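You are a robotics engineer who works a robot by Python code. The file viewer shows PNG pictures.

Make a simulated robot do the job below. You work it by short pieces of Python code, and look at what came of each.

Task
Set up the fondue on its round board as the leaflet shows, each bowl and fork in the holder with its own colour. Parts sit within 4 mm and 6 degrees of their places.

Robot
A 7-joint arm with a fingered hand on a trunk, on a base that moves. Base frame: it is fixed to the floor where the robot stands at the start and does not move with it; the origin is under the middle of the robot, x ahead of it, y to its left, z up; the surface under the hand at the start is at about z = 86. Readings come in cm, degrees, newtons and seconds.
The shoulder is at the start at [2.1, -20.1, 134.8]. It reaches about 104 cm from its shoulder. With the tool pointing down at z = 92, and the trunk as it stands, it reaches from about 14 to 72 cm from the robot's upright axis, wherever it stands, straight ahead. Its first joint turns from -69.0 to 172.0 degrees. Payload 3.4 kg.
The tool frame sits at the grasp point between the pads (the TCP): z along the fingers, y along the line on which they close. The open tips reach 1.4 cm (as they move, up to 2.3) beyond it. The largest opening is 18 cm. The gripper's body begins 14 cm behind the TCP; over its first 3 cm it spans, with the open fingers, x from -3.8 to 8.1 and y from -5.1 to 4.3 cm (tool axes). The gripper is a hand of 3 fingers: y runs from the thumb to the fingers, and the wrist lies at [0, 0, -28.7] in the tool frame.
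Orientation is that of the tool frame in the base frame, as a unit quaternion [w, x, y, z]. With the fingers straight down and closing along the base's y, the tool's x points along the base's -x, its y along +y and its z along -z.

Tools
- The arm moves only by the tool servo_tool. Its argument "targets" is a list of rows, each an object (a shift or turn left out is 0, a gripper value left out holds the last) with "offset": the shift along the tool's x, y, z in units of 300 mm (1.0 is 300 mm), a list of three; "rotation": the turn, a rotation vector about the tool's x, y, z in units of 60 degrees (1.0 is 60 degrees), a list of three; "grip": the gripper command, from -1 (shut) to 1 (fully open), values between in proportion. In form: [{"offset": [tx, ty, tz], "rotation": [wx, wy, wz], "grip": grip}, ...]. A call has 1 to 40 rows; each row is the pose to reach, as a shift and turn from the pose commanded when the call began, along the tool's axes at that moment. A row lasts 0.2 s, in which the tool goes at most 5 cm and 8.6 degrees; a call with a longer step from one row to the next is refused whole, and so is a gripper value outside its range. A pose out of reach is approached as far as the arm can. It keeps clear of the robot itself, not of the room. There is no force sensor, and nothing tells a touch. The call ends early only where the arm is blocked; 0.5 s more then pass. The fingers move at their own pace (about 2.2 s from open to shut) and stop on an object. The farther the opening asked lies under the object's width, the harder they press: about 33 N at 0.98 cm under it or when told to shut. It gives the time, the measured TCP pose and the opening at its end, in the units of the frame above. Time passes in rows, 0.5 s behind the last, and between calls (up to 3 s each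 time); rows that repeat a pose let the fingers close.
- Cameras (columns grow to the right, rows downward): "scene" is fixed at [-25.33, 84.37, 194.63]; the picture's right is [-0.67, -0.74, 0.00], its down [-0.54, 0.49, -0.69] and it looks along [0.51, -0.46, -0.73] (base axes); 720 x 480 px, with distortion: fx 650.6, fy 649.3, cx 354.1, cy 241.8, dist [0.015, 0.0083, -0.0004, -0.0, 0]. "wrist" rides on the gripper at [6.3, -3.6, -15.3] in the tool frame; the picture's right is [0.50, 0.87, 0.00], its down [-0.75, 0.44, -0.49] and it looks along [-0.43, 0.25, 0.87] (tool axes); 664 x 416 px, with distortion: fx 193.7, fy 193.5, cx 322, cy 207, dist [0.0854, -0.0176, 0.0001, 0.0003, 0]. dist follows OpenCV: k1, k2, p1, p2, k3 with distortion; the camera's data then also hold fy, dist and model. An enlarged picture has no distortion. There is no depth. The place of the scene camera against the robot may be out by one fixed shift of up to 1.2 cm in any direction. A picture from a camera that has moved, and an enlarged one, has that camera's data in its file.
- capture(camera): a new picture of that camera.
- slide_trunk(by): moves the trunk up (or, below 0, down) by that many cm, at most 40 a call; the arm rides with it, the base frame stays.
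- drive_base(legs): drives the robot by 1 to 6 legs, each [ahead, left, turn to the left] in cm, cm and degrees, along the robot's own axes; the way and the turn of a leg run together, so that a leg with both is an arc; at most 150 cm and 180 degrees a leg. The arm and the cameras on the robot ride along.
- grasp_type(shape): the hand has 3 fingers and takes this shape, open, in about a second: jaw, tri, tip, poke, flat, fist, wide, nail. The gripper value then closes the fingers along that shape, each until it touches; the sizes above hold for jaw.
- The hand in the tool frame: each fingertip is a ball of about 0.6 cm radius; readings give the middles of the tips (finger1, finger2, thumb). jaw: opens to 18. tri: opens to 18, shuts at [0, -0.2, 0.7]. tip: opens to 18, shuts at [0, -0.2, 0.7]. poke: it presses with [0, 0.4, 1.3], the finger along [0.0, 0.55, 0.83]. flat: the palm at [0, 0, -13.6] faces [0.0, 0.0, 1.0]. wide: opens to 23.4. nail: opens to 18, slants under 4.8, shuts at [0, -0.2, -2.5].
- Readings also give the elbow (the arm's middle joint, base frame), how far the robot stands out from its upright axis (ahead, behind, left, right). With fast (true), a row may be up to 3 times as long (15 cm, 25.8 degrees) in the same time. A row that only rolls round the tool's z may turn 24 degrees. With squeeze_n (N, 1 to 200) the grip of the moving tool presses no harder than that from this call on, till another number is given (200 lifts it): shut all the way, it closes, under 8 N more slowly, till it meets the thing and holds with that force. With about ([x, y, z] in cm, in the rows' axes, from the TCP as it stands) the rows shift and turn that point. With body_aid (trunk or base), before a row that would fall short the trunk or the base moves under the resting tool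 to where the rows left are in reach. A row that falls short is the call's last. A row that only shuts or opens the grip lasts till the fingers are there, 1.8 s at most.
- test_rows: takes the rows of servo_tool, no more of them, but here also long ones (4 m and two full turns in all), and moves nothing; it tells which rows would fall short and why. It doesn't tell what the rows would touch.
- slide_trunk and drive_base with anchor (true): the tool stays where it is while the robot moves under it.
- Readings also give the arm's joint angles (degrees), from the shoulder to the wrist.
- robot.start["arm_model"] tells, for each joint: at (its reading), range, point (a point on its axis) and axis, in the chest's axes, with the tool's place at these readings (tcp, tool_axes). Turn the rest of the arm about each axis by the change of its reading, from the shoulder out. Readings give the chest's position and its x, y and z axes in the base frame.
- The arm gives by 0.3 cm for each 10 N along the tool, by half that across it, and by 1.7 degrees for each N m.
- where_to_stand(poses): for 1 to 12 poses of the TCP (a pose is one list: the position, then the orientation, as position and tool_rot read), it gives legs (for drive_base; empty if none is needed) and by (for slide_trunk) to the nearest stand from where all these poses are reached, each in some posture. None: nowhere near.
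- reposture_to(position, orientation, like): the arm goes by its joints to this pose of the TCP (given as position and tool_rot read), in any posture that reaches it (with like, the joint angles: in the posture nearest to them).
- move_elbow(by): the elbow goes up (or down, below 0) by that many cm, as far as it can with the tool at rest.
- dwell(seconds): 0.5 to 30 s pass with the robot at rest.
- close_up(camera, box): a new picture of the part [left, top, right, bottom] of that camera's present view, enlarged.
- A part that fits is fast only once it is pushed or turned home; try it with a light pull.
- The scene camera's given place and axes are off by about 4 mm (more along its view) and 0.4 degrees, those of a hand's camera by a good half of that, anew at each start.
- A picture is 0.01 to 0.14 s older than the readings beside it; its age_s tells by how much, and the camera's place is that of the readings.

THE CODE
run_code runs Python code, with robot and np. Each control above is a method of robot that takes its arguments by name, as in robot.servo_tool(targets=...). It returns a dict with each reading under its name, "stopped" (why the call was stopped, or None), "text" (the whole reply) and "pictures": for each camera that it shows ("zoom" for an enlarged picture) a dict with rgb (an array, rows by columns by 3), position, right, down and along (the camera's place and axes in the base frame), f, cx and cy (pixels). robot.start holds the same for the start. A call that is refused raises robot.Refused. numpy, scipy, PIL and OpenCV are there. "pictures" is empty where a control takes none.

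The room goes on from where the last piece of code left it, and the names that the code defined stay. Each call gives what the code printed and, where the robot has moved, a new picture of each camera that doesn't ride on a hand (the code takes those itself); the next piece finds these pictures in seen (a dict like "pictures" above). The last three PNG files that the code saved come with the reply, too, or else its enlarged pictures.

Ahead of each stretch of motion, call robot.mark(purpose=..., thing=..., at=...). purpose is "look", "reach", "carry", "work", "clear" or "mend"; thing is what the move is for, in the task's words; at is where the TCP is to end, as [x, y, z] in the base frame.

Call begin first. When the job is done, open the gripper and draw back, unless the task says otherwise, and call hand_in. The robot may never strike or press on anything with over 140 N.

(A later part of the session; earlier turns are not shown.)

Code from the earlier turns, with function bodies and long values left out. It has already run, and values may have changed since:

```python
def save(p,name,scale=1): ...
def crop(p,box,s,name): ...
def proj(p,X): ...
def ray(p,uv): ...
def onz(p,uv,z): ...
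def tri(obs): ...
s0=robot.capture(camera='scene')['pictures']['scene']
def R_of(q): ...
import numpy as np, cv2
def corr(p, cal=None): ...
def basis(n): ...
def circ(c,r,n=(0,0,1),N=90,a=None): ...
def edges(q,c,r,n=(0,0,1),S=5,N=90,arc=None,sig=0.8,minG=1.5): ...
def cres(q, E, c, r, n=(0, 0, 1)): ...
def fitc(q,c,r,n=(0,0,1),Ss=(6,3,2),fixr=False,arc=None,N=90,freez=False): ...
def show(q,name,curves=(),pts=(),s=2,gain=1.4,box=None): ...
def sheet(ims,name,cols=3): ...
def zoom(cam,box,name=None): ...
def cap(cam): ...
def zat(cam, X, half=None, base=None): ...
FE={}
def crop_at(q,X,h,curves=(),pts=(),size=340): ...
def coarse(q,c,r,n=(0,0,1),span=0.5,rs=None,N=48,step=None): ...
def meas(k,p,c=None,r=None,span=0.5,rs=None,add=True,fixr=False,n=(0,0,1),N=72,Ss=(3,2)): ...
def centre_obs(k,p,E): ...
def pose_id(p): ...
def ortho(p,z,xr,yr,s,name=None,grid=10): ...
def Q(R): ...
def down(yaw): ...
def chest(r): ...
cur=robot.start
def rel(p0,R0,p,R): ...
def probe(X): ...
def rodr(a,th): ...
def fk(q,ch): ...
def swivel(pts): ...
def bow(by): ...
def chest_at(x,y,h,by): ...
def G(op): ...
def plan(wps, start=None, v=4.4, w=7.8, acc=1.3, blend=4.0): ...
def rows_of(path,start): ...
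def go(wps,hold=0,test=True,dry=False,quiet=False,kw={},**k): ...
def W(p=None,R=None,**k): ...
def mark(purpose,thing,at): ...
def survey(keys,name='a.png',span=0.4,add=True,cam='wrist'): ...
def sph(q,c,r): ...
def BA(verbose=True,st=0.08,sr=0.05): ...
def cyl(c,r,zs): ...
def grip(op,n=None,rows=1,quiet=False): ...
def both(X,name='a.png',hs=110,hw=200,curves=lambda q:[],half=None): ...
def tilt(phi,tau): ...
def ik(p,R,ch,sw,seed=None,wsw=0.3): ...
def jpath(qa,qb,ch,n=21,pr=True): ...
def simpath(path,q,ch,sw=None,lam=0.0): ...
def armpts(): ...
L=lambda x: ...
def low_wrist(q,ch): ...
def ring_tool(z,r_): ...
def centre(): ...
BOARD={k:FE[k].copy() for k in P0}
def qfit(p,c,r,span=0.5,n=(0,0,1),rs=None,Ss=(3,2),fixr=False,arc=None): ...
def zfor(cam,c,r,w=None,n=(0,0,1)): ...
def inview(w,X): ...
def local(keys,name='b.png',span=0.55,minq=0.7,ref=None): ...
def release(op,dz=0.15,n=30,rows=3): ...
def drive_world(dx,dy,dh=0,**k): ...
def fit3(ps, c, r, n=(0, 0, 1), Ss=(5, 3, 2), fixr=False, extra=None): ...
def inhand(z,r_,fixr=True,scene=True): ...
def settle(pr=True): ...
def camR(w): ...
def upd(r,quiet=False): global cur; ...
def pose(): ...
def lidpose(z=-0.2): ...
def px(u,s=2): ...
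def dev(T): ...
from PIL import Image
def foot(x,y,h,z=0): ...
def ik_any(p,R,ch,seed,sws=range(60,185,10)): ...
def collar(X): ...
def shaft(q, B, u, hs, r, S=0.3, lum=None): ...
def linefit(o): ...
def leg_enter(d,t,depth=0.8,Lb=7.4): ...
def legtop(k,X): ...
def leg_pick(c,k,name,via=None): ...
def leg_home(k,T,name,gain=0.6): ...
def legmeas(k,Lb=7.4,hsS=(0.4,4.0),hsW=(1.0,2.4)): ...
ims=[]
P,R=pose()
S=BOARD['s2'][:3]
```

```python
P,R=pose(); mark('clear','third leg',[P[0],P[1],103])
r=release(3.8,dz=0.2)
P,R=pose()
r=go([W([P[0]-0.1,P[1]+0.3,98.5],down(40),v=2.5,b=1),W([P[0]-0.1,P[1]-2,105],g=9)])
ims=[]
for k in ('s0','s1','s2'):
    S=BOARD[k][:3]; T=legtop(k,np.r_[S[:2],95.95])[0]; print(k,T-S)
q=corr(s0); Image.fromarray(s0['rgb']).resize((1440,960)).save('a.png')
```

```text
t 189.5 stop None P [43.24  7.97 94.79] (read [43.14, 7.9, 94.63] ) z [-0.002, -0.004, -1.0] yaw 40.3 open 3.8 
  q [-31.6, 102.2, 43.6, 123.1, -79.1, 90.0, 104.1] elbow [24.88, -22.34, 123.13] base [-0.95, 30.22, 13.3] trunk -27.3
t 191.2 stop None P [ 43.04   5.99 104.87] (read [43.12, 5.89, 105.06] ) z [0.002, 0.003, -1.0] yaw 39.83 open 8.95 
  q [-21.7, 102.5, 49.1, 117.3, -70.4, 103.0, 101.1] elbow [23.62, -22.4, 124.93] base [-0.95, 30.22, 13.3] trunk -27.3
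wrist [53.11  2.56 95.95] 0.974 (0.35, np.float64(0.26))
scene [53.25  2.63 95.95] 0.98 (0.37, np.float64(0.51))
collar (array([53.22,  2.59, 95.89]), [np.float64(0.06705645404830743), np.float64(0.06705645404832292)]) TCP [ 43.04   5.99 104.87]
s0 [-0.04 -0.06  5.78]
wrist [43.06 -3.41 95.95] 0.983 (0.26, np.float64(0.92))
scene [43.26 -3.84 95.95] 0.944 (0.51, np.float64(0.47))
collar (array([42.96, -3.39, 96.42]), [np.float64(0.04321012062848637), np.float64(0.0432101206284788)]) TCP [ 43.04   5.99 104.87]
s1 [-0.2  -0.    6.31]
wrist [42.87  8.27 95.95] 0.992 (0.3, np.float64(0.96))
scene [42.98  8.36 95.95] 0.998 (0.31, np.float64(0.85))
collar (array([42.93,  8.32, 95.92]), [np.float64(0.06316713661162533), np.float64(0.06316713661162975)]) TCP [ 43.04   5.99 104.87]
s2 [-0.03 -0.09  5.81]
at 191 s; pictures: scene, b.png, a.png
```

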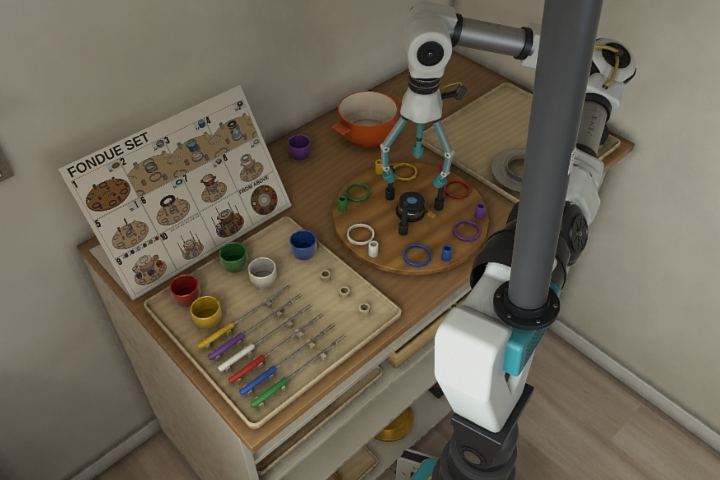

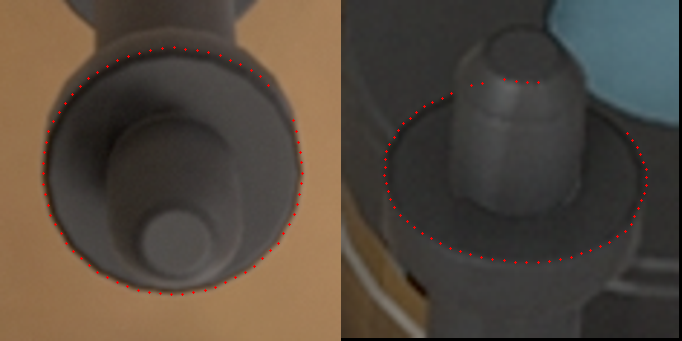

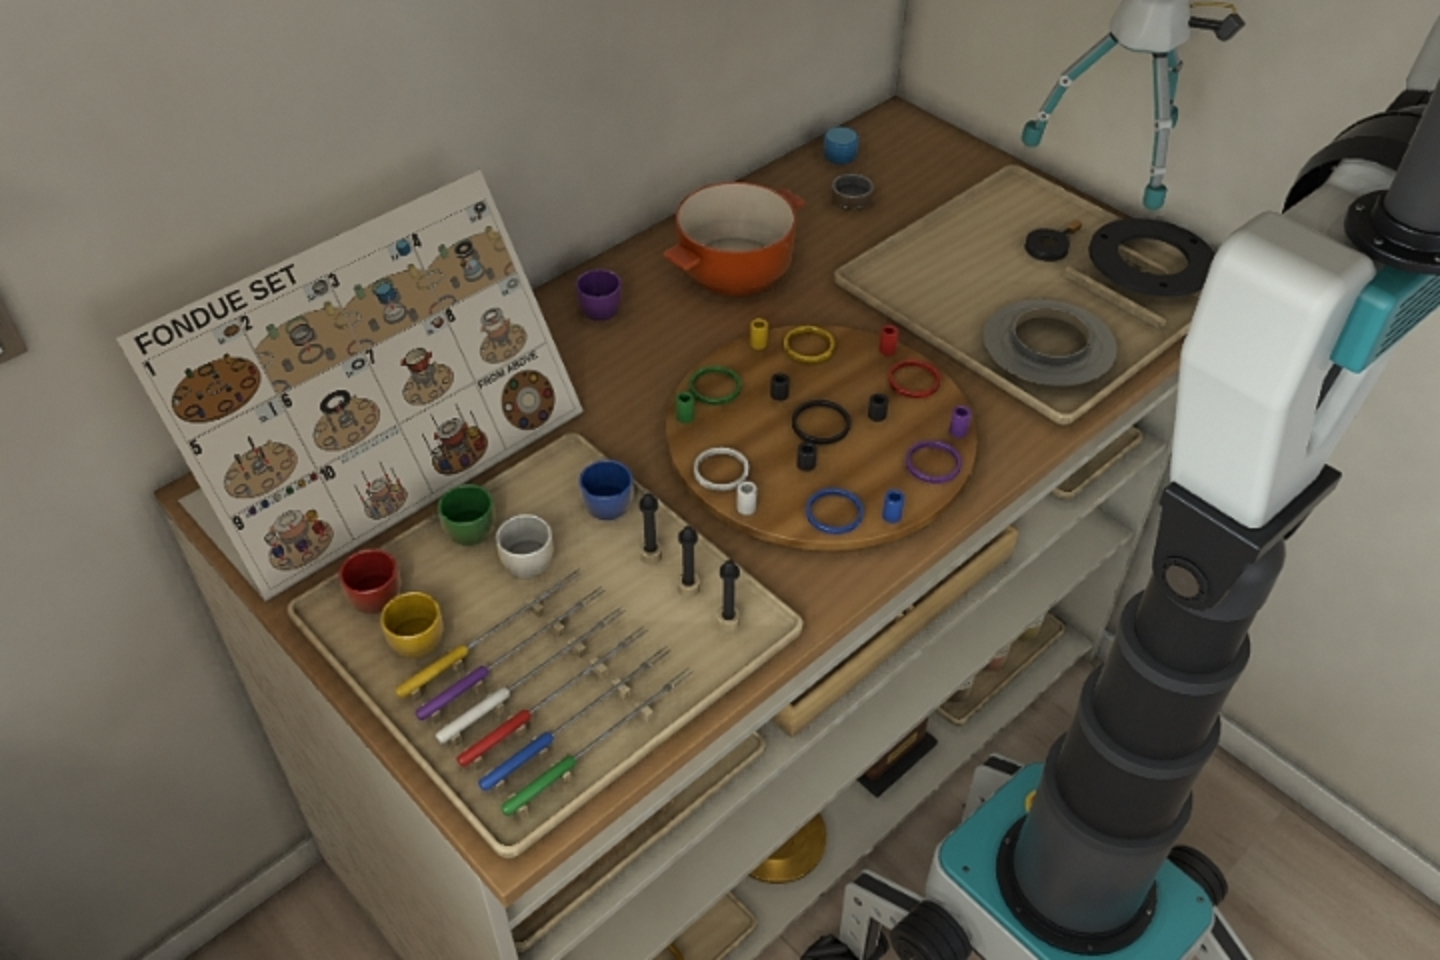

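```python
q=corr(s0)
for uv,z in (((1222,748),0),((1438,911),0),((897,97),86.1),((1010,163),86.1),((1130,222),86.1)): print(uv,onz(q,np.array(uv)/2,z))
sc=corr(cap('scene')); print(onz(sc,(633,145),86.1))
print({k:FE[k] for k in FE if k[0] in 'hgpr' and k not in BOARD})
zz=zoom('scene',[510,60,660,200]); save(zz,'a.png')
zw=zat('wrist',[43,-10,96]) if False else None
z2=zoom('scene',[380,0,560,130]); save(z2,'b.png')
```

```text
(1222, 748) [[  4.81 -60.17   0.  ]]
(1438, 911) [[-33.55 -59.77   0.  ]]
(897, 97) [[ 91.11 -59.32  86.1 ]]
(1010, 163) [[ 67.66 -58.06  86.1 ]]
(1130, 222) [[ 47.27 -58.98  86.1 ]]
[[ 26.49 -59.65  86.1 ]]
{'h1': array([ 45.95, -50.39,  88.64,   0.55]), 'h2': array([ 37.64, -58.75,  88.31,   0.55]), 'h3': array([ 34.58, -47.3 ,  88.75,   0.54]), 'guard': array([ 38.  , -28.91,  89.16,   4.51]), 'pot': array([ 76.34, -11.39,  94.18,   7.45])}
at 191 s; pictures: a.png, b.png
```

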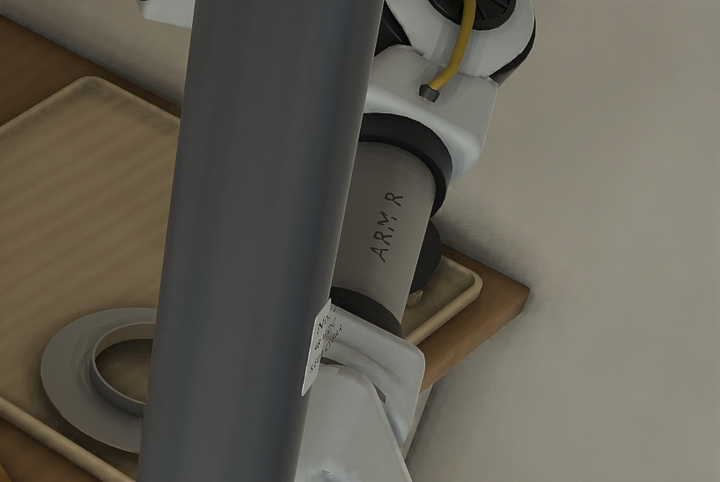

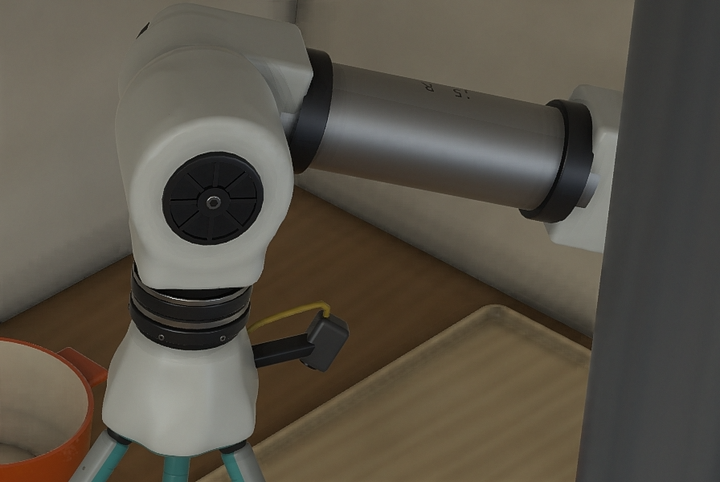

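```python
ch=chest(cur); q0=np.array(cur['joint angles'])
a,b,pts,ax=fk(q0,ch); print('wrist',pts[5],'ax6',ax[5],cur['stands out'])
print('max reach',max(np.linalg.norm(fk(np.r_[q0[:3],q4,q0[4:]],ch)[2][5]-pts[1]) for q4 in range(2,30,2)),'shoulder',pts[1])
def ext(q,ch,d):
    a,b,pts,ax=fk(q,ch); d=np.array(d,float); n=-ax[5]; c=n@d; s=np.sqrt(1-c*c)
    return pts[5]@d+max(10.5*c+3.8*s,-4.2*c+4.3*s)
h=np.radians(13.3); d=[np.cos(h),np.sin(h),0]; print('model ahead',ext(q0,ch,d)-np.array([-0.95,30.22,0])@d)
for yb in (30.22,24,18):
    c2=chest_at(-0.95,yb,13.3,-18) if yb!=30.22 else ch
    for sw in (120,150,180,200,220):
        q,e=ik(np.array([39.5,-52.0,88.6]),down(-60),c2,sw,seed=[-20,110,0,50,-20,80,60])
        pts=fk(q,c2)[2]; print(yb,sw,q.round(0),round(e,2),'sw',round(swivel(pts)),'elbow',pts[3],'ymin',round(-ext(q,c2,[0,-1,0]),1))
for X in ([76.3,-11.4,93],[82,7.3,89.5]):
    for sw in (90,130,170):
        q,e=ik(np.array(X),down(0),ch,sw,seed=[-40,110,20,50,-20,80,60]); print(X,sw,q.round(0),round(e,2))
```

```text
wrist [ 42.66   6.69 134.  ] ax6 [-0.78  0.63 -0.01] [46.3, 28.2, 26.6, 65.6]
max reach 74.29243034377383 shoulder [  8.61  12.12 116.4 ]
model ahead 46.450887167748284
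30.22 120 [ 31. 103. -67.  35. -49.  79.  94.] 0.0 sw 120 elbow [ 16.16 -25.28 122.33] ymin -61.1
30.22 150 [ -0. 110. -70.  42. -14.  70.  85.] 0.0 sw 150 elbow [ 19.43 -23.47 126.76] ymin -59.9
30.22 180 [-23. 117. -76.  49.  17.  66.  73.] 0.0 sw 180 elbow [ 24.49 -20.83 128.79] ymin -58.1
30.22 200 [-37. 120. -79.  53.  36.  68.  65.] 0.0 sw -160 elbow [ 28.2  -18.95 128.32] ymin -56.7
30.22 220 [-50. 123. -82.  56.  53.  72.  58.] 0.0 sw -140 elbow [ 31.6  -17.27 126.35] ymin -56.5
24 120 [ 46. 112. -76.  58. -58.  73. 107.] 0.0 sw 120 elbow [ 11.52 -31.46 126.01] ymin -62.3
24 150 [ 11. 119. -74.  64. -23.  59.  94.] 0.0 sw 150 elbow [ 17.14 -28.35 132.81] ymin -61.0
24 180 [-16. 126. -77.  71.  13.  54.  74.] 0.0 sw -180 elbow [ 25.12 -24.   135.61] ymin -58.2
24 200 [-32. 131. -79.  75.  35.  57.  60.] 0.0 sw -160 elbow [ 30.79 -20.97 134.68] ymin -56.3
24 220 [-47. 134. -81.  78.  54.  63.  50.] 0.0 sw -140 elbow [ 35.86 -18.31 131.53] ymin -56.9
18 120 [ 48. 117. -76.  73. -61.  70. 117.] 0.0 sw 120 elbow [  8.9  -36.93 128.06] ymin -62.9
18 150 [ 13. 125. -73.  78. -28.  53. 101.] 0.0 sw 150 elbow [ 15.69 -32.78 136.3 ] ymin -61.8
18 180 [-14. 134. -75.  86.  12.  46.  75.] 0.0 sw 180 elbow [ 25.2  -27.03 139.61] ymin -58.4
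18 200 [-30. 139. -77.  90.  36.  50.  58.] 0.0 sw -160 elbow [ 31.89 -23.05 138.43] ymin -56.4
18 220 [-46. 143. -80.  93.  56.  58.  46.] 0.0 sw -140 elbow [ 37.86 -19.58 134.56] ymin -57.2
[76.3, -11.4, 93] 90 [-66. 122.  64.  43. -76.  87.  87.] 2.7
[76.3, -11.4, 93] 130 [-59. 136.  17.  34. -34.  80.  75.] 0.0
[76.3, -11.4, 93] 170 [-55. 147. -23.  43.   7.  72.  62.] 0.76
[82, 7.3, 89.5] 90 [-66. 136.  56.  50. -67.  77. 103.] 5.4
[82, 7.3, 89.5] 130 [-66. 147.  29.  37. -38.  74.  92.] 1.86
[82, 7.3, 89.5] 170 [-54. 147.   4.  55. -15.  58.  83.] 5.84
at 191 s; pictures: none, as the robot has not moved
```

```python
tgt=np.array([39.5,-49.0,99.]); Rg=down(-60)
q,e=ik(tgt,Rg,ch,185,seed=[-23,117,-76,49,17,66,73]); print(q,e)
for s in np.linspace(0,1,11):
    qq=q0+(q-q0)*s; a,b,pts,ax=fk(qq,ch); print(a,'z',b[:,2],'elbow',pts[3],'ymin',round(-ext(qq,ch,[0,-1,0]),1))
print(dev(jpath(q0,q,ch,41,False)[0]))
path=plan([W([42,-20,105],down(-10)),W(tgt,Rg)]); o=simpath(path,q0,ch); print([ (round(x[2]),) for x in o][::3],o[-1][0])
```

```text
[-17.14 129.01 -82.65  57.11  18.04  71.16  72.36] 1.1440148726629992e-11
[ 42.84   6.59 105.28] z [ 0.01 -0.   -1.  ] elbow [ 23.88 -22.31 124.93] ymin -2.9
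[ 41.18   7.04 101.95] z [-0.24  0.07 -0.97] elbow [ 24.67 -21.72 125.81] ymin -5.2
[40.32  6.78 99.23] z [-0.43  0.17 -0.89] elbow [ 25.28 -21.16 126.67] ymin -8.8
[40.42  5.52 96.67] z [-0.53  0.29 -0.79] elbow [ 25.71 -20.66 127.55] ymin -13.8
[41.34  2.85 94.  ] z [-0.55  0.41 -0.72] elbow [ 25.97 -20.19 128.48] ymin -20.0
[42.63 -1.67 91.29] z [-0.5   0.51 -0.7 ] elbow [ 26.07 -19.74 129.49] ymin -27.2
[43.78 -8.31 88.97] z [-0.4   0.55 -0.73] elbow [ 26.01 -19.29 130.6 ] ymin -34.7
[ 44.25 -17.02  87.79] z [-0.28  0.52 -0.81] elbow [ 25.82 -18.81 131.84] ymin -41.9
[ 43.7  -27.32  88.62] z [-0.16  0.42 -0.89] elbow [ 25.52 -18.26 133.21] ymin -48.0
[ 42.05 -38.37  92.21] z [-0.06  0.24 -0.97] elbow [ 25.11 -17.61 134.7 ] ymin -52.5
[ 39.5 -49.   99. ] z [-0.  0. -1.] elbow [ 24.64 -16.83 136.3 ] ymin -55.0
15.107143596708632
[(85,), (69,), (59,), (65,), (64,), (63,)] [ -66.     80.99  107.92   42.54 -119.98  111.16  100.87]
at 191 s; pictures: none, as the robot has not moved
```

```python
qa=np.array([-40.7,143.1,53.9,131.8,-67,64.1,142.3]); st=(np.array([32.89,29.44,94.]),down(40))
path=plan([W([32.89,29.44,100.2]),W([43.16,-3.39,100.2]),W([43.16,-3.39,98.4])],st); print('check',simpath(path,qa,ch)[-1][0],'was [-22.2,83.7,49.2,116.3,-85.7,111.5,86.4]')
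P,R=pose()
for sw in (130,150,165,180):
    qs,e=ik(P,R,ch,sw,seed=q0); print('start',sw,qs.round(0),round(e,2),round(swivel(fk(qs,ch)[2])),fk(qs,ch)[2][3])
    for z in (105,):
        path=plan([W([42,-20,z],down(-10)),W(tgt,Rg),W([39.5,-52,88.6])]); o=simpath(path,qs,ch); print('   ',[round(x[2]) for x in o][::3],o[-1][0].round(0),round(-ext(o[-1][0],ch,[0,-1,0]),1))
```

```text
check [-20.98  82.9   48.76 115.45 -86.28 112.49  85.29] was [-22.2,83.7,49.2,116.3,-85.7,111.5,86.4]
start 130 [ 12. 137.  -9. 119. -47.  69.  78.] 0.0 130 [ 14.98 -13.67 144.42]
    [130, 127, 128, 130, 133, 132, 131] [ 18. 106. -67.  37. -36.  75.  92.] -60.8
start 150 [ 10. 147. -16. 120. -38.  61.  69.] 0.59 142 [ 14.54  -8.75 148.34]
    [141, 140, 140, 143, 146, 146, 144] [  6. 109. -69.  40. -21.  71.  88.] -60.3
start 165 [  8. 147. -15. 119. -38.  61.  68.] 1.56 143 [ 15.62  -8.49 148.29]
    [141, 140, 141, 143, 146, 146, 144] [  5. 109. -69.  40. -21.  71.  88.] -60.3
start 180 [  6. 147. -16. 119. -37.  60.  67.] 2.53 143 [ 16.57  -8.28 148.21]
    [141, 140, 141, 143, 146, 146, 144] [  5. 109. -69.  40. -21.  71.  88.] -60.3
at 191 s; pictures: none, as the robot has not moved
```

```python
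mark('reach','stand ring',[39.5,-52,88.7])
r=upd(robot.move_elbow(by=21))
r=go([W([42,-18,105],down(-5),g=18,b=10),W([39.5,-46.5,100],down(-60))])
qq=np.array(cur['joint angles']); ch=chest(cur); print(swivel(fk(qq,ch)[2]),-ext(qq,ch,[0,-1,0]),cur['stands out'],cur['fingertips'])
```

```text
t 193.6 stop None P [ 43.04   6.03 104.86] (read [43.12, 5.93, 105.04] ) z [0.001, 0.003, -1.0] yaw 39.82 open 8.95 
  q [11.3, 141.0, -10.6, 120.2, -44.1, 66.0, 75.9] elbow [14.6, -11.82, 146.24] base [-0.96, 30.22, 13.3] trunk -27.3
t 197.4 stop None P [ 39.73 -46.76 100.34] (read [39.71, -46.64, 100.3] ) z [-0.002, -0.003, -1.0] yaw -59.79 open 18.03 
  q [25.7, 120.9, -61.2, 54.8, -44.6, 80.2, 102.4] elbow [12.16, -22.75, 133.63] base [-0.95, 30.22, 13.3] trunk -27.3
127.65166274466651 -55.70373153106751 [29.6, 28.3, 26.6, 92.5] [[8.26, 4.83, 0.84], [-8.35, 4.83, 0.79], [0.01, -9.6, 0.67]]
at 197 s; pictures: scene
```

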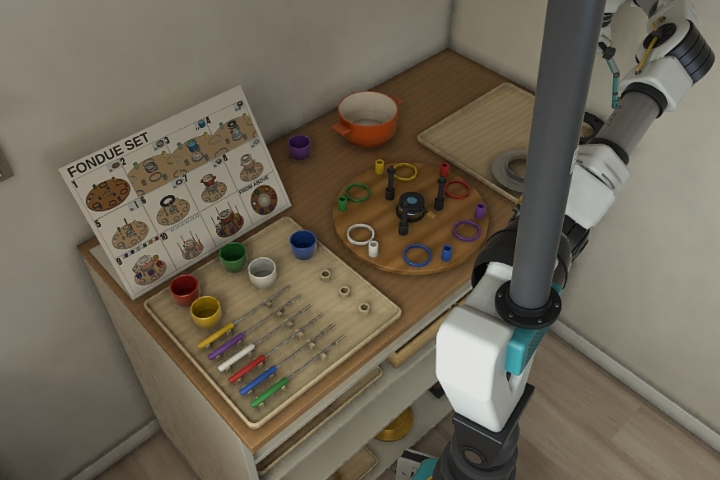

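```python
w=cap('wrist'); q=corr(w); RC=np.array([39.4,-52.15,88.57])
show(q,'w.png',curves=[circ(RC,8.3),circ(RC,4.3)],s=2,gain=1.5)
zr=zfor('wrist',RC,9.5,w); show(corr(zr),'a.png',s=2,gain=2.2);
```

```text
at 197 s; pictures: w.png, a.png
```

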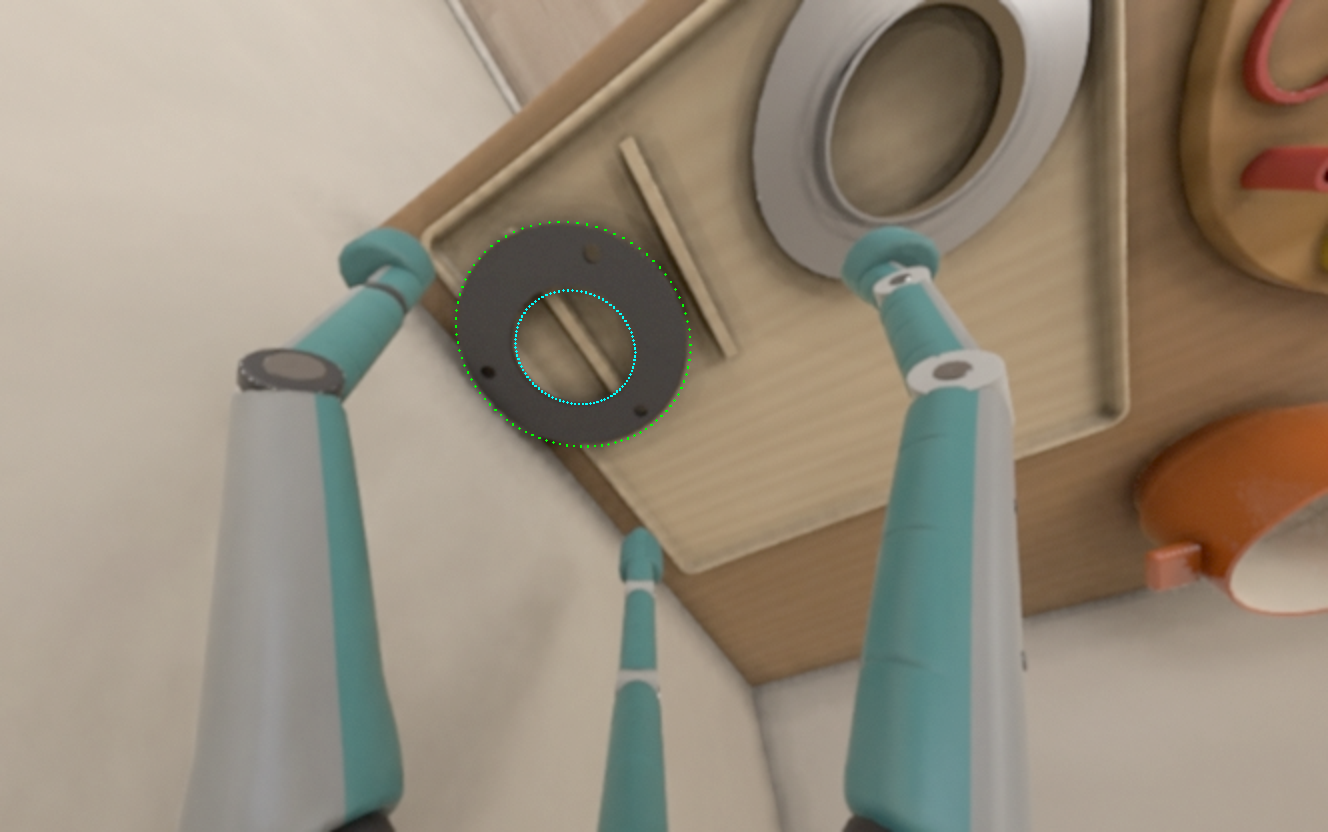

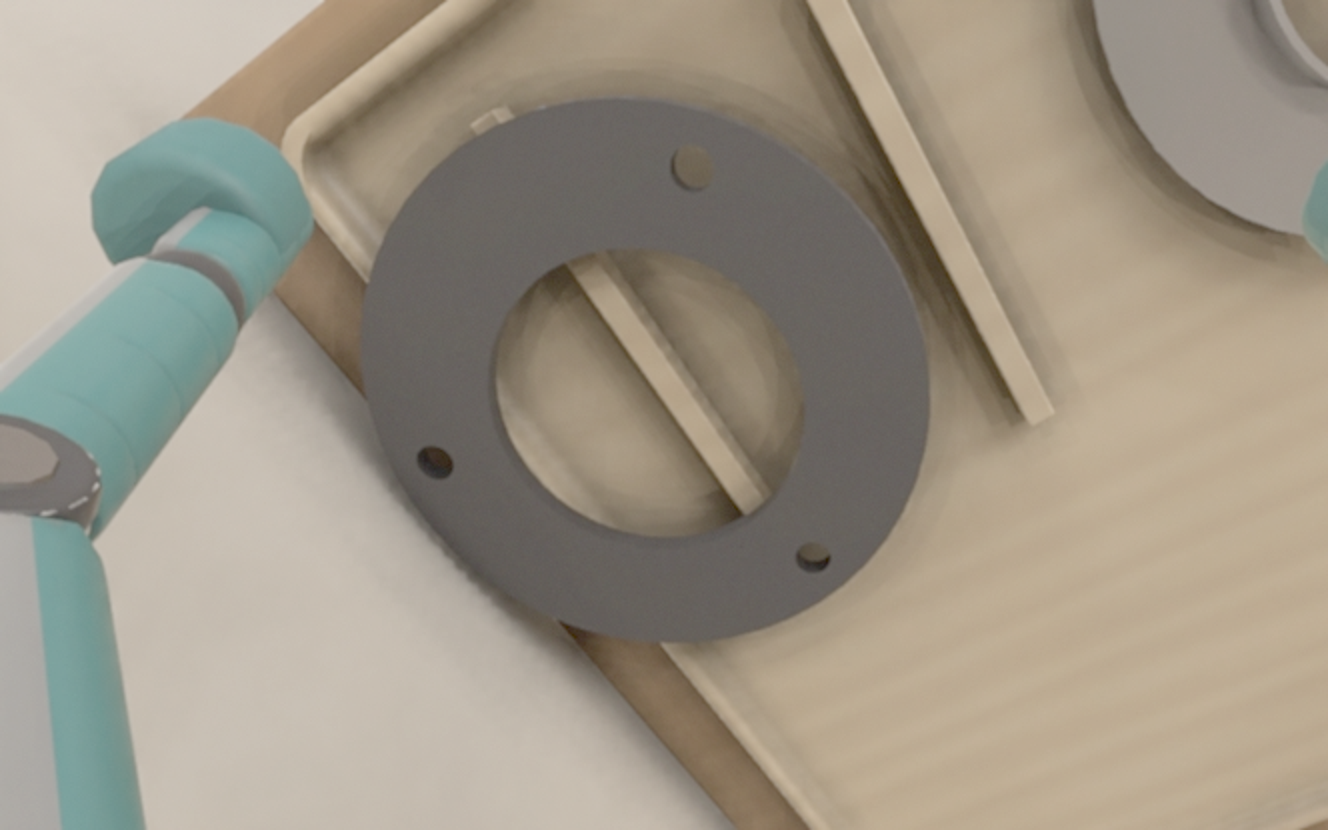

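```python
zr=zfor('wrist',RC,8.3,w); qz=corr(zr)
co,ro,no=fit3([zr],RC,8.3,n=(0,-0.038,1)); ci,ri,ni=fit3([zr],RC,4.3,n=(0,-0.038,1))
ims=[];HO={}
for k in ('h1','h2','h3'):
    X=FE[k][:3]; c,r_,e,im,_=qfit(zfor('wrist',X,0.55,w),X,0.55,0.4); print(k,c,round(r_,3),e); ims.append(im); HO[k]=c
for az in (330,270,210):
    X=RC+4.3*np.array([np.cos(np.radians(az)),np.sin(np.radians(az)),0]); qq=corr(zat('wrist',X)); ims.append(crop_at(qq,X,70,[circ(ci,ri,ni,360),circ(ci-[0,0,0.6],ri,ni,360)]))
sheet(ims,'b.png',3)
P,R=pose()
def infinger(q,uv,az,off=0):
    d=ray(q,uv); d=np.ravel(d); n=R.apply([-np.sin(np.radians(az)),np.cos(np.radians(az)),0]); t=((P+off*n-q['position'])@n)/(d@n); X=R.inv().apply(q['position']+t*d-P); return round(float(X[0]*np.cos(np.radians(az))+X[1]*np.sin(np.radians(az))),2),round(float(X[2]),2)
for off in (-0.5,-0.65): print(off,infinger(q,(901/2,279/2),30,off),infinger(q,(955/2,371/2),30,off))
zf=zat('wrist',P+R.apply([8.3,4.8,-1.5]),half=90); qf=corr(zf)
show(qf,'a.png',curves=[circ(P+R.apply([8.3,4.8,0.75]),0.6,ray(qf,proj(qf,P+R.apply([8.3,4.8,0.75]))[0]).ravel())],s=2,gain=1.3);
```

```text
fit3 [ 39.45 -52.37  88.27] 8.3 tilt deg [ 0.1  -1.71] scene shift [] rms [0.14]
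fit3 [ 39.05 -51.71  89.65] 4.3 tilt deg [ 1.8  -4.45] scene shift [] rms [0.25]
h1 [ 45.99 -50.49  88.64] 0.554 (0.17, np.float64(1.0))
h2 [ 37.65 -58.88  88.31] 0.55 (0.15, np.float64(1.0))
h3 [ 34.57 -47.44  88.75] 0.561 (0.25, np.float64(1.0))
-0.5 (9.42, -2.68) (7.78, -7.64)
-0.65 (9.28, -3.0) (7.68, -7.83)
at 197 s; pictures: b.png, a.png
```

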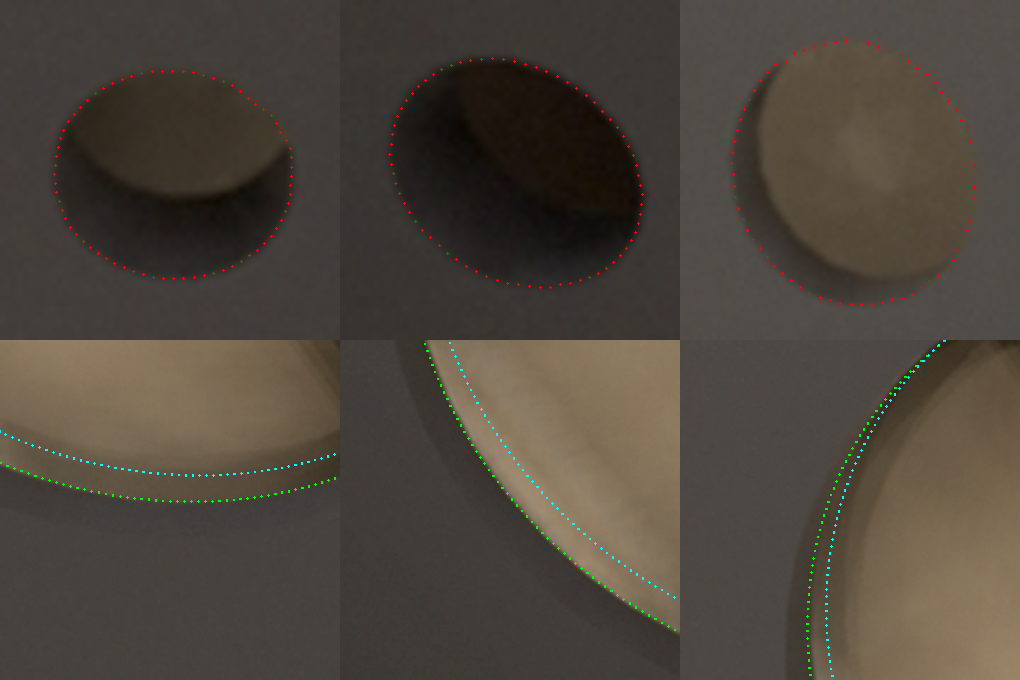

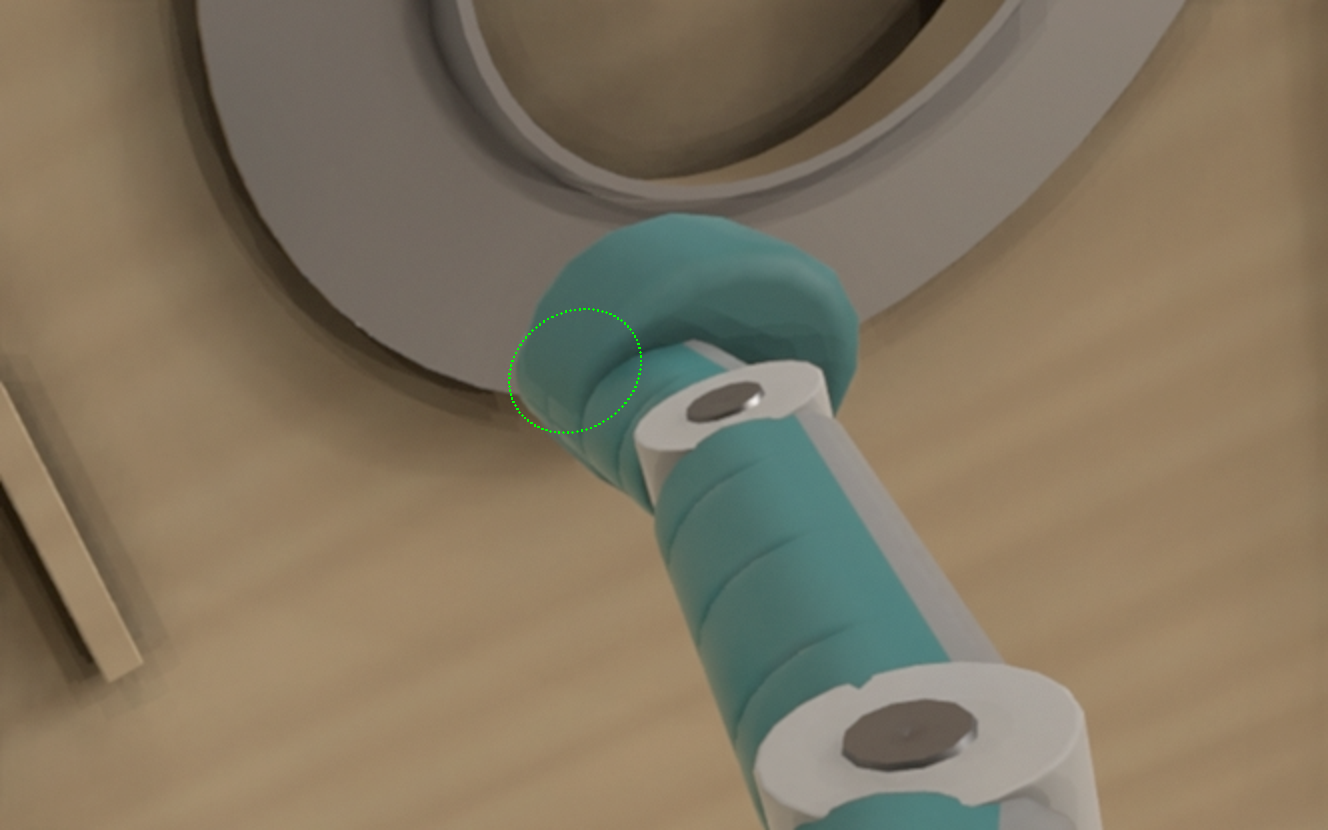

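```python
zr=zfor('wrist',RC,12,w)
ortho(zr,87.6,(26,53),(-64,-39),45,'a.png',grid=2)
qz=corr(zr)
print(np.mean([HO[k] for k in HO],0),[round(np.degrees(np.arctan2(*(HO[k]-np.mean([HO[k] for k in HO],0))[[1,0]])),1) for k in HO],[np.linalg.norm(HO[k]-np.mean([HO[k] for k in HO],0)).round(2) for k in HO])
```

```text
[ 39.4  -52.27  88.57] [np.float64(15.1), np.float64(-104.9), np.float64(135.0)] [np.float64(6.82), np.float64(6.84), np.float64(6.83)]
at 197 s; pictures: a.png
```

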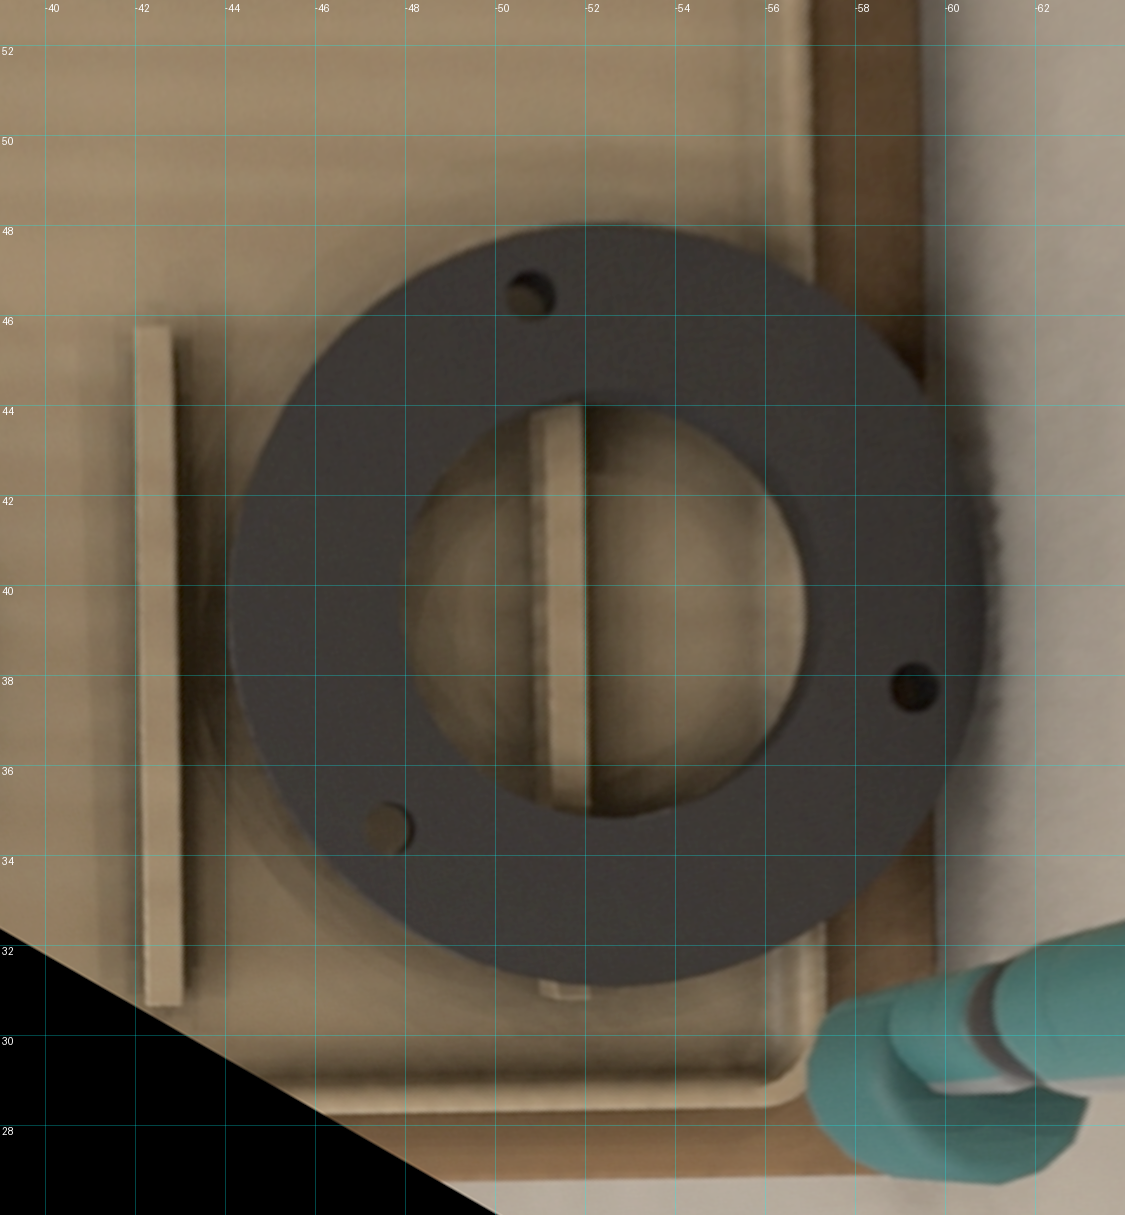

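```python
r=upd(robot.move_elbow(by=6))
qq=np.array(cur['joint angles']); ch=chest(cur); print(swivel(fk(qq,ch)[2]),-ext(qq,ch,[0,-1,0]),cur['stands out'])
RC=np.array([39.4,-52.27,88.57])
path=plan([W([39.4,-52.2,93],down(-80)),W([39.4,-52.27,88.3])]); o=simpath(path,qq,ch); print(o[-1][0],o[-1][2],-ext(o[-1][0],ch,[0,-1,0]))
h=np.radians(13.3); d=np.array([np.sin(h),-np.cos(h),0]); print('model right',ext(qq,ch,d)-np.array([-0.95,30.22,0])@d)
```

```text
t 198.9 stop None P [ 39.71 -46.77 100.32] (read [39.71, -46.65, 100.28] ) z [-0.002, -0.005, -1.0] yaw -59.75 open 18.03 
  q [1.6, 130.3, -73.7, 61.3, -9.3, 69.1, 87.1] elbow [18.03, -18.03, 139.41] base [-0.95, 30.22, 13.3] trunk -27.3
160.6756630722424 -53.987042368061466 [29.6, 28.3, 26.6, 92.0]
[ -9.57 112.27 -71.61  44.02  -2.19  67.38 101.24] 160.56334214960881 -59.61924192989099
model right 89.48661443790739
at 199 s; pictures: scene
```

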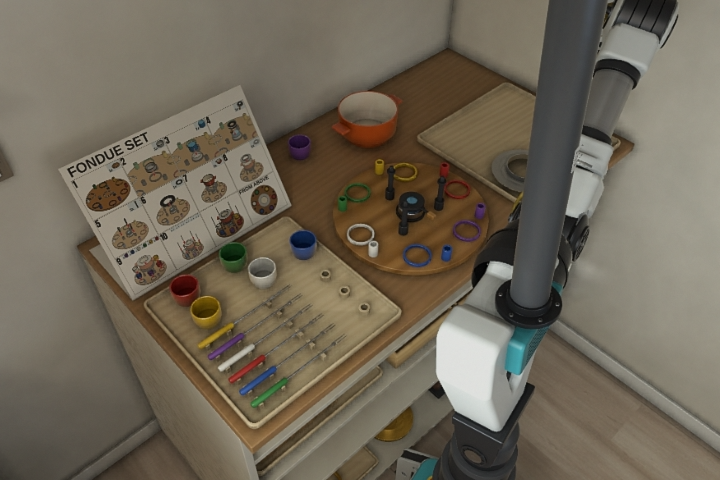

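```python
r=go([W([39.4,-51.5,94.5],down(-80),g=17.35,v=2.5,b=1.5),W([39.4,-52.22,91.5],v=1.2)])
qq=np.array(cur['joint angles']); print(-ext(qq,chest(cur),[0,-1,0]),cur['stands out'],cur['fingertips'])
def ringfit(H,name='b.png',span=0.4):
    w=cap('wrist'); ims=[]; out={}
    for k,X in H.items():
        c,r_,e,im,_=qfit(zfor('wrist',X,0.55,w),X,0.55,span); print(k,c,round(r_,3),e); ims.append(im); out[k]=c
    sheet(ims,name,3); return out,w
H2,w=ringfit(HO); print(np.mean(list(H2.values()),0),pose()[0])
P,R=pose(); tips=P+R.apply(np.array(cur['fingertips']))
q=corr(w); show(q,'w.png',curves=[circ(np.r_[t[:2],87.8],0.6) for t in tips]+[circ(np.r_[t[:2],87.43],0.6) for t in tips[:0]],s=2,gain=1.5);
```

```text
t 201.2 stop None P [ 39.4  -52.32  91.31] (read [39.37, -52.19, 91.48] ) z [0.002, 0.005, -1.0] yaw -80.07 open 17.39 
  q [-5.9, 116.8, -74.6, 47.5, -2.4, 68.5, 101.3] elbow [20.51, -21.61, 131.0] base [-0.95, 30.22, 13.3] trunk -27.3
-58.99280621205238 [28.5, 28.3, 26.6, 99.1] [[8.1, 4.7, 0.87], [-8.16, 4.68, 0.71], [0.04, -9.25, 0.7]]
h1 [ 45.85 -50.37  88.64] 0.553 (0.28, np.float64(1.0))
h2 [ 37.6  -58.65  88.31] 0.547 (0.24, np.float64(1.0))
h3 [ 34.57 -47.35  88.75] 0.559 (0.24, np.float64(0.94))
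[ 39.34 -52.12  88.57] [ 39.4  -52.32  91.31]
at 201 s; pictures: scene, b.png, w.png
```

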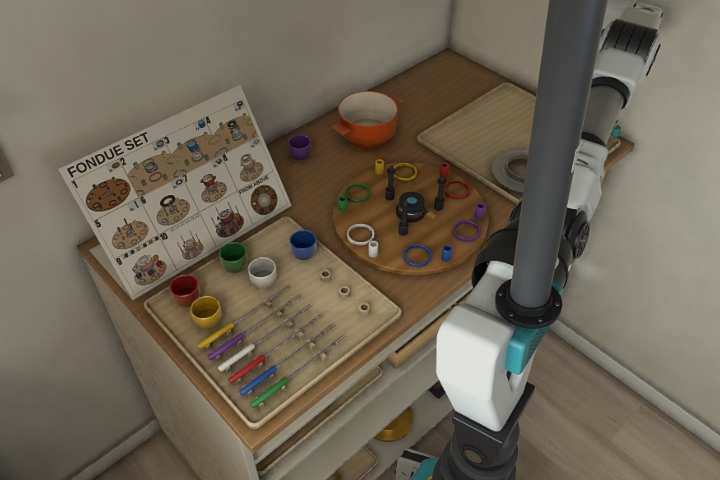

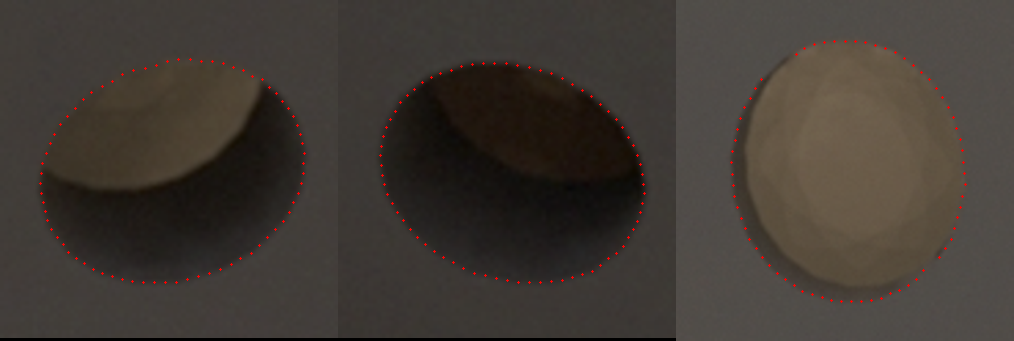

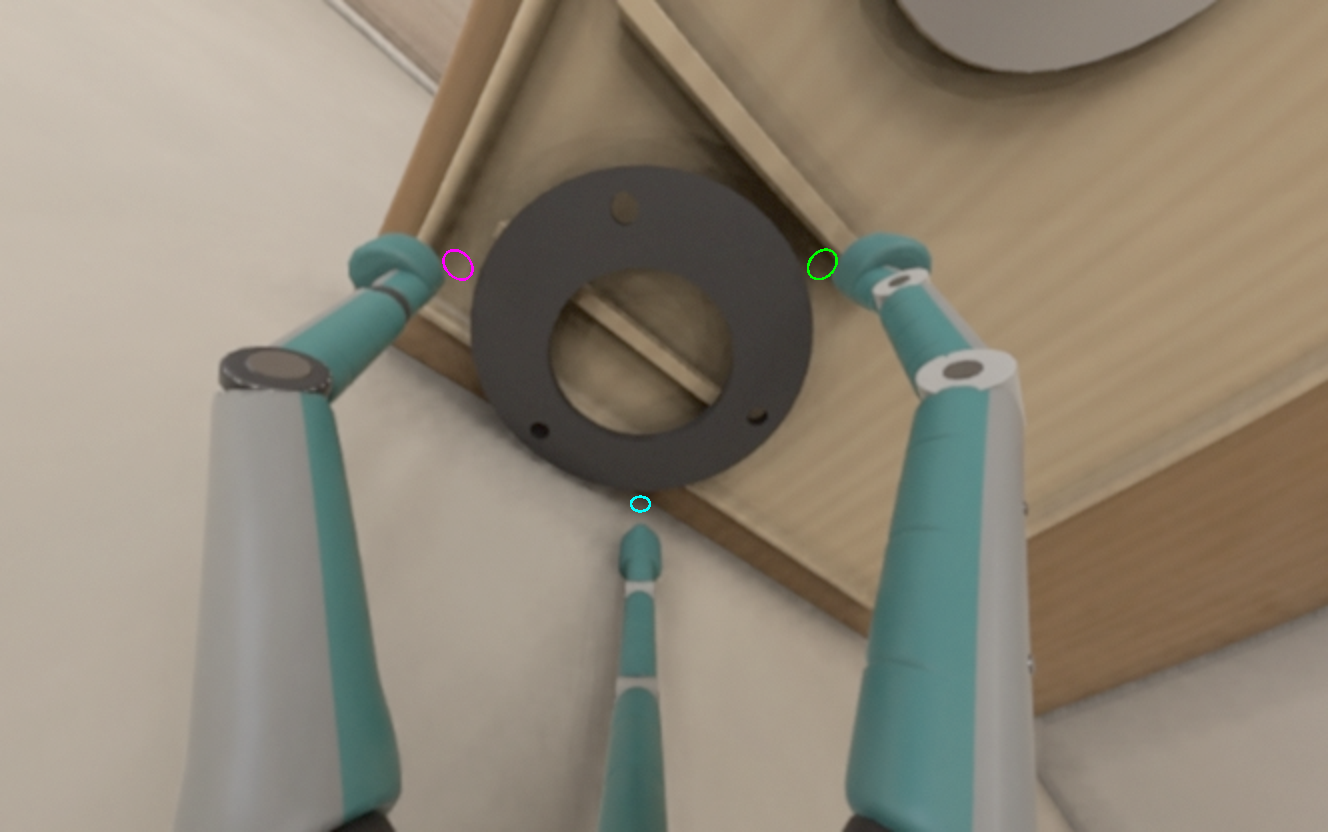

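```python
r=go([W([39.36,-52.28,88.35],down(-80),v=1.0)],acc=0.8)
print(cur['fingertips'])
r=grip(15.6,22)
H3,w=ringfit(H2); print(np.mean(list(H3.values()),0),pose()[0])
show(corr(w),'w.png',s=2,gain=1.5);
```

```text
t 203.3 stop None P [ 39.19 -52.15  88.66] (read [39.34, -52.1, 88.57] ) z [0.002, -0.006, -1.0] yaw -80.12 open 17.31 
  q [-6.2, 115.6, -74.0, 49.7, -3.1, 64.6, 101.7] elbow [20.41, -22.26, 129.96] base [-0.95, 30.22, 13.3] trunk -27.3
[[7.99, 4.63, 0.74], [-8.16, 4.68, 0.71], [0.04, -9.25, 0.7]]
t 204.8 stop None P [ 39.15 -52.15  88.7 ] (read [39.3, -52.11, 88.61] ) z [0.001, -0.006, -1.0] yaw -80.2 open 16.04 
  q [-6.2, 115.6, -74.0, 49.7, -3.1, 64.6, 101.8] elbow [20.41, -22.26, 129.96] base [-0.95, 30.22, 13.3] trunk -27.3
  tips [[7.3, 4.31, 0.83], [-7.38, 4.27, 0.77], [-0.01, -8.26, 0.82]]
h1 [ 45.9  -50.35  88.64] 0.559 (0.34, np.float64(1.0))
h2 [ 37.56 -58.73  88.31] 0.553 (0.35, np.float64(1.0))
h3 [ 34.49 -47.3   88.75] 0.565 (0.26, np.float64(0.92))
[ 39.32 -52.13  88.57] [ 39.15 -52.15  88.7 ]
at 205 s; pictures: scene, b.png, w.png
```

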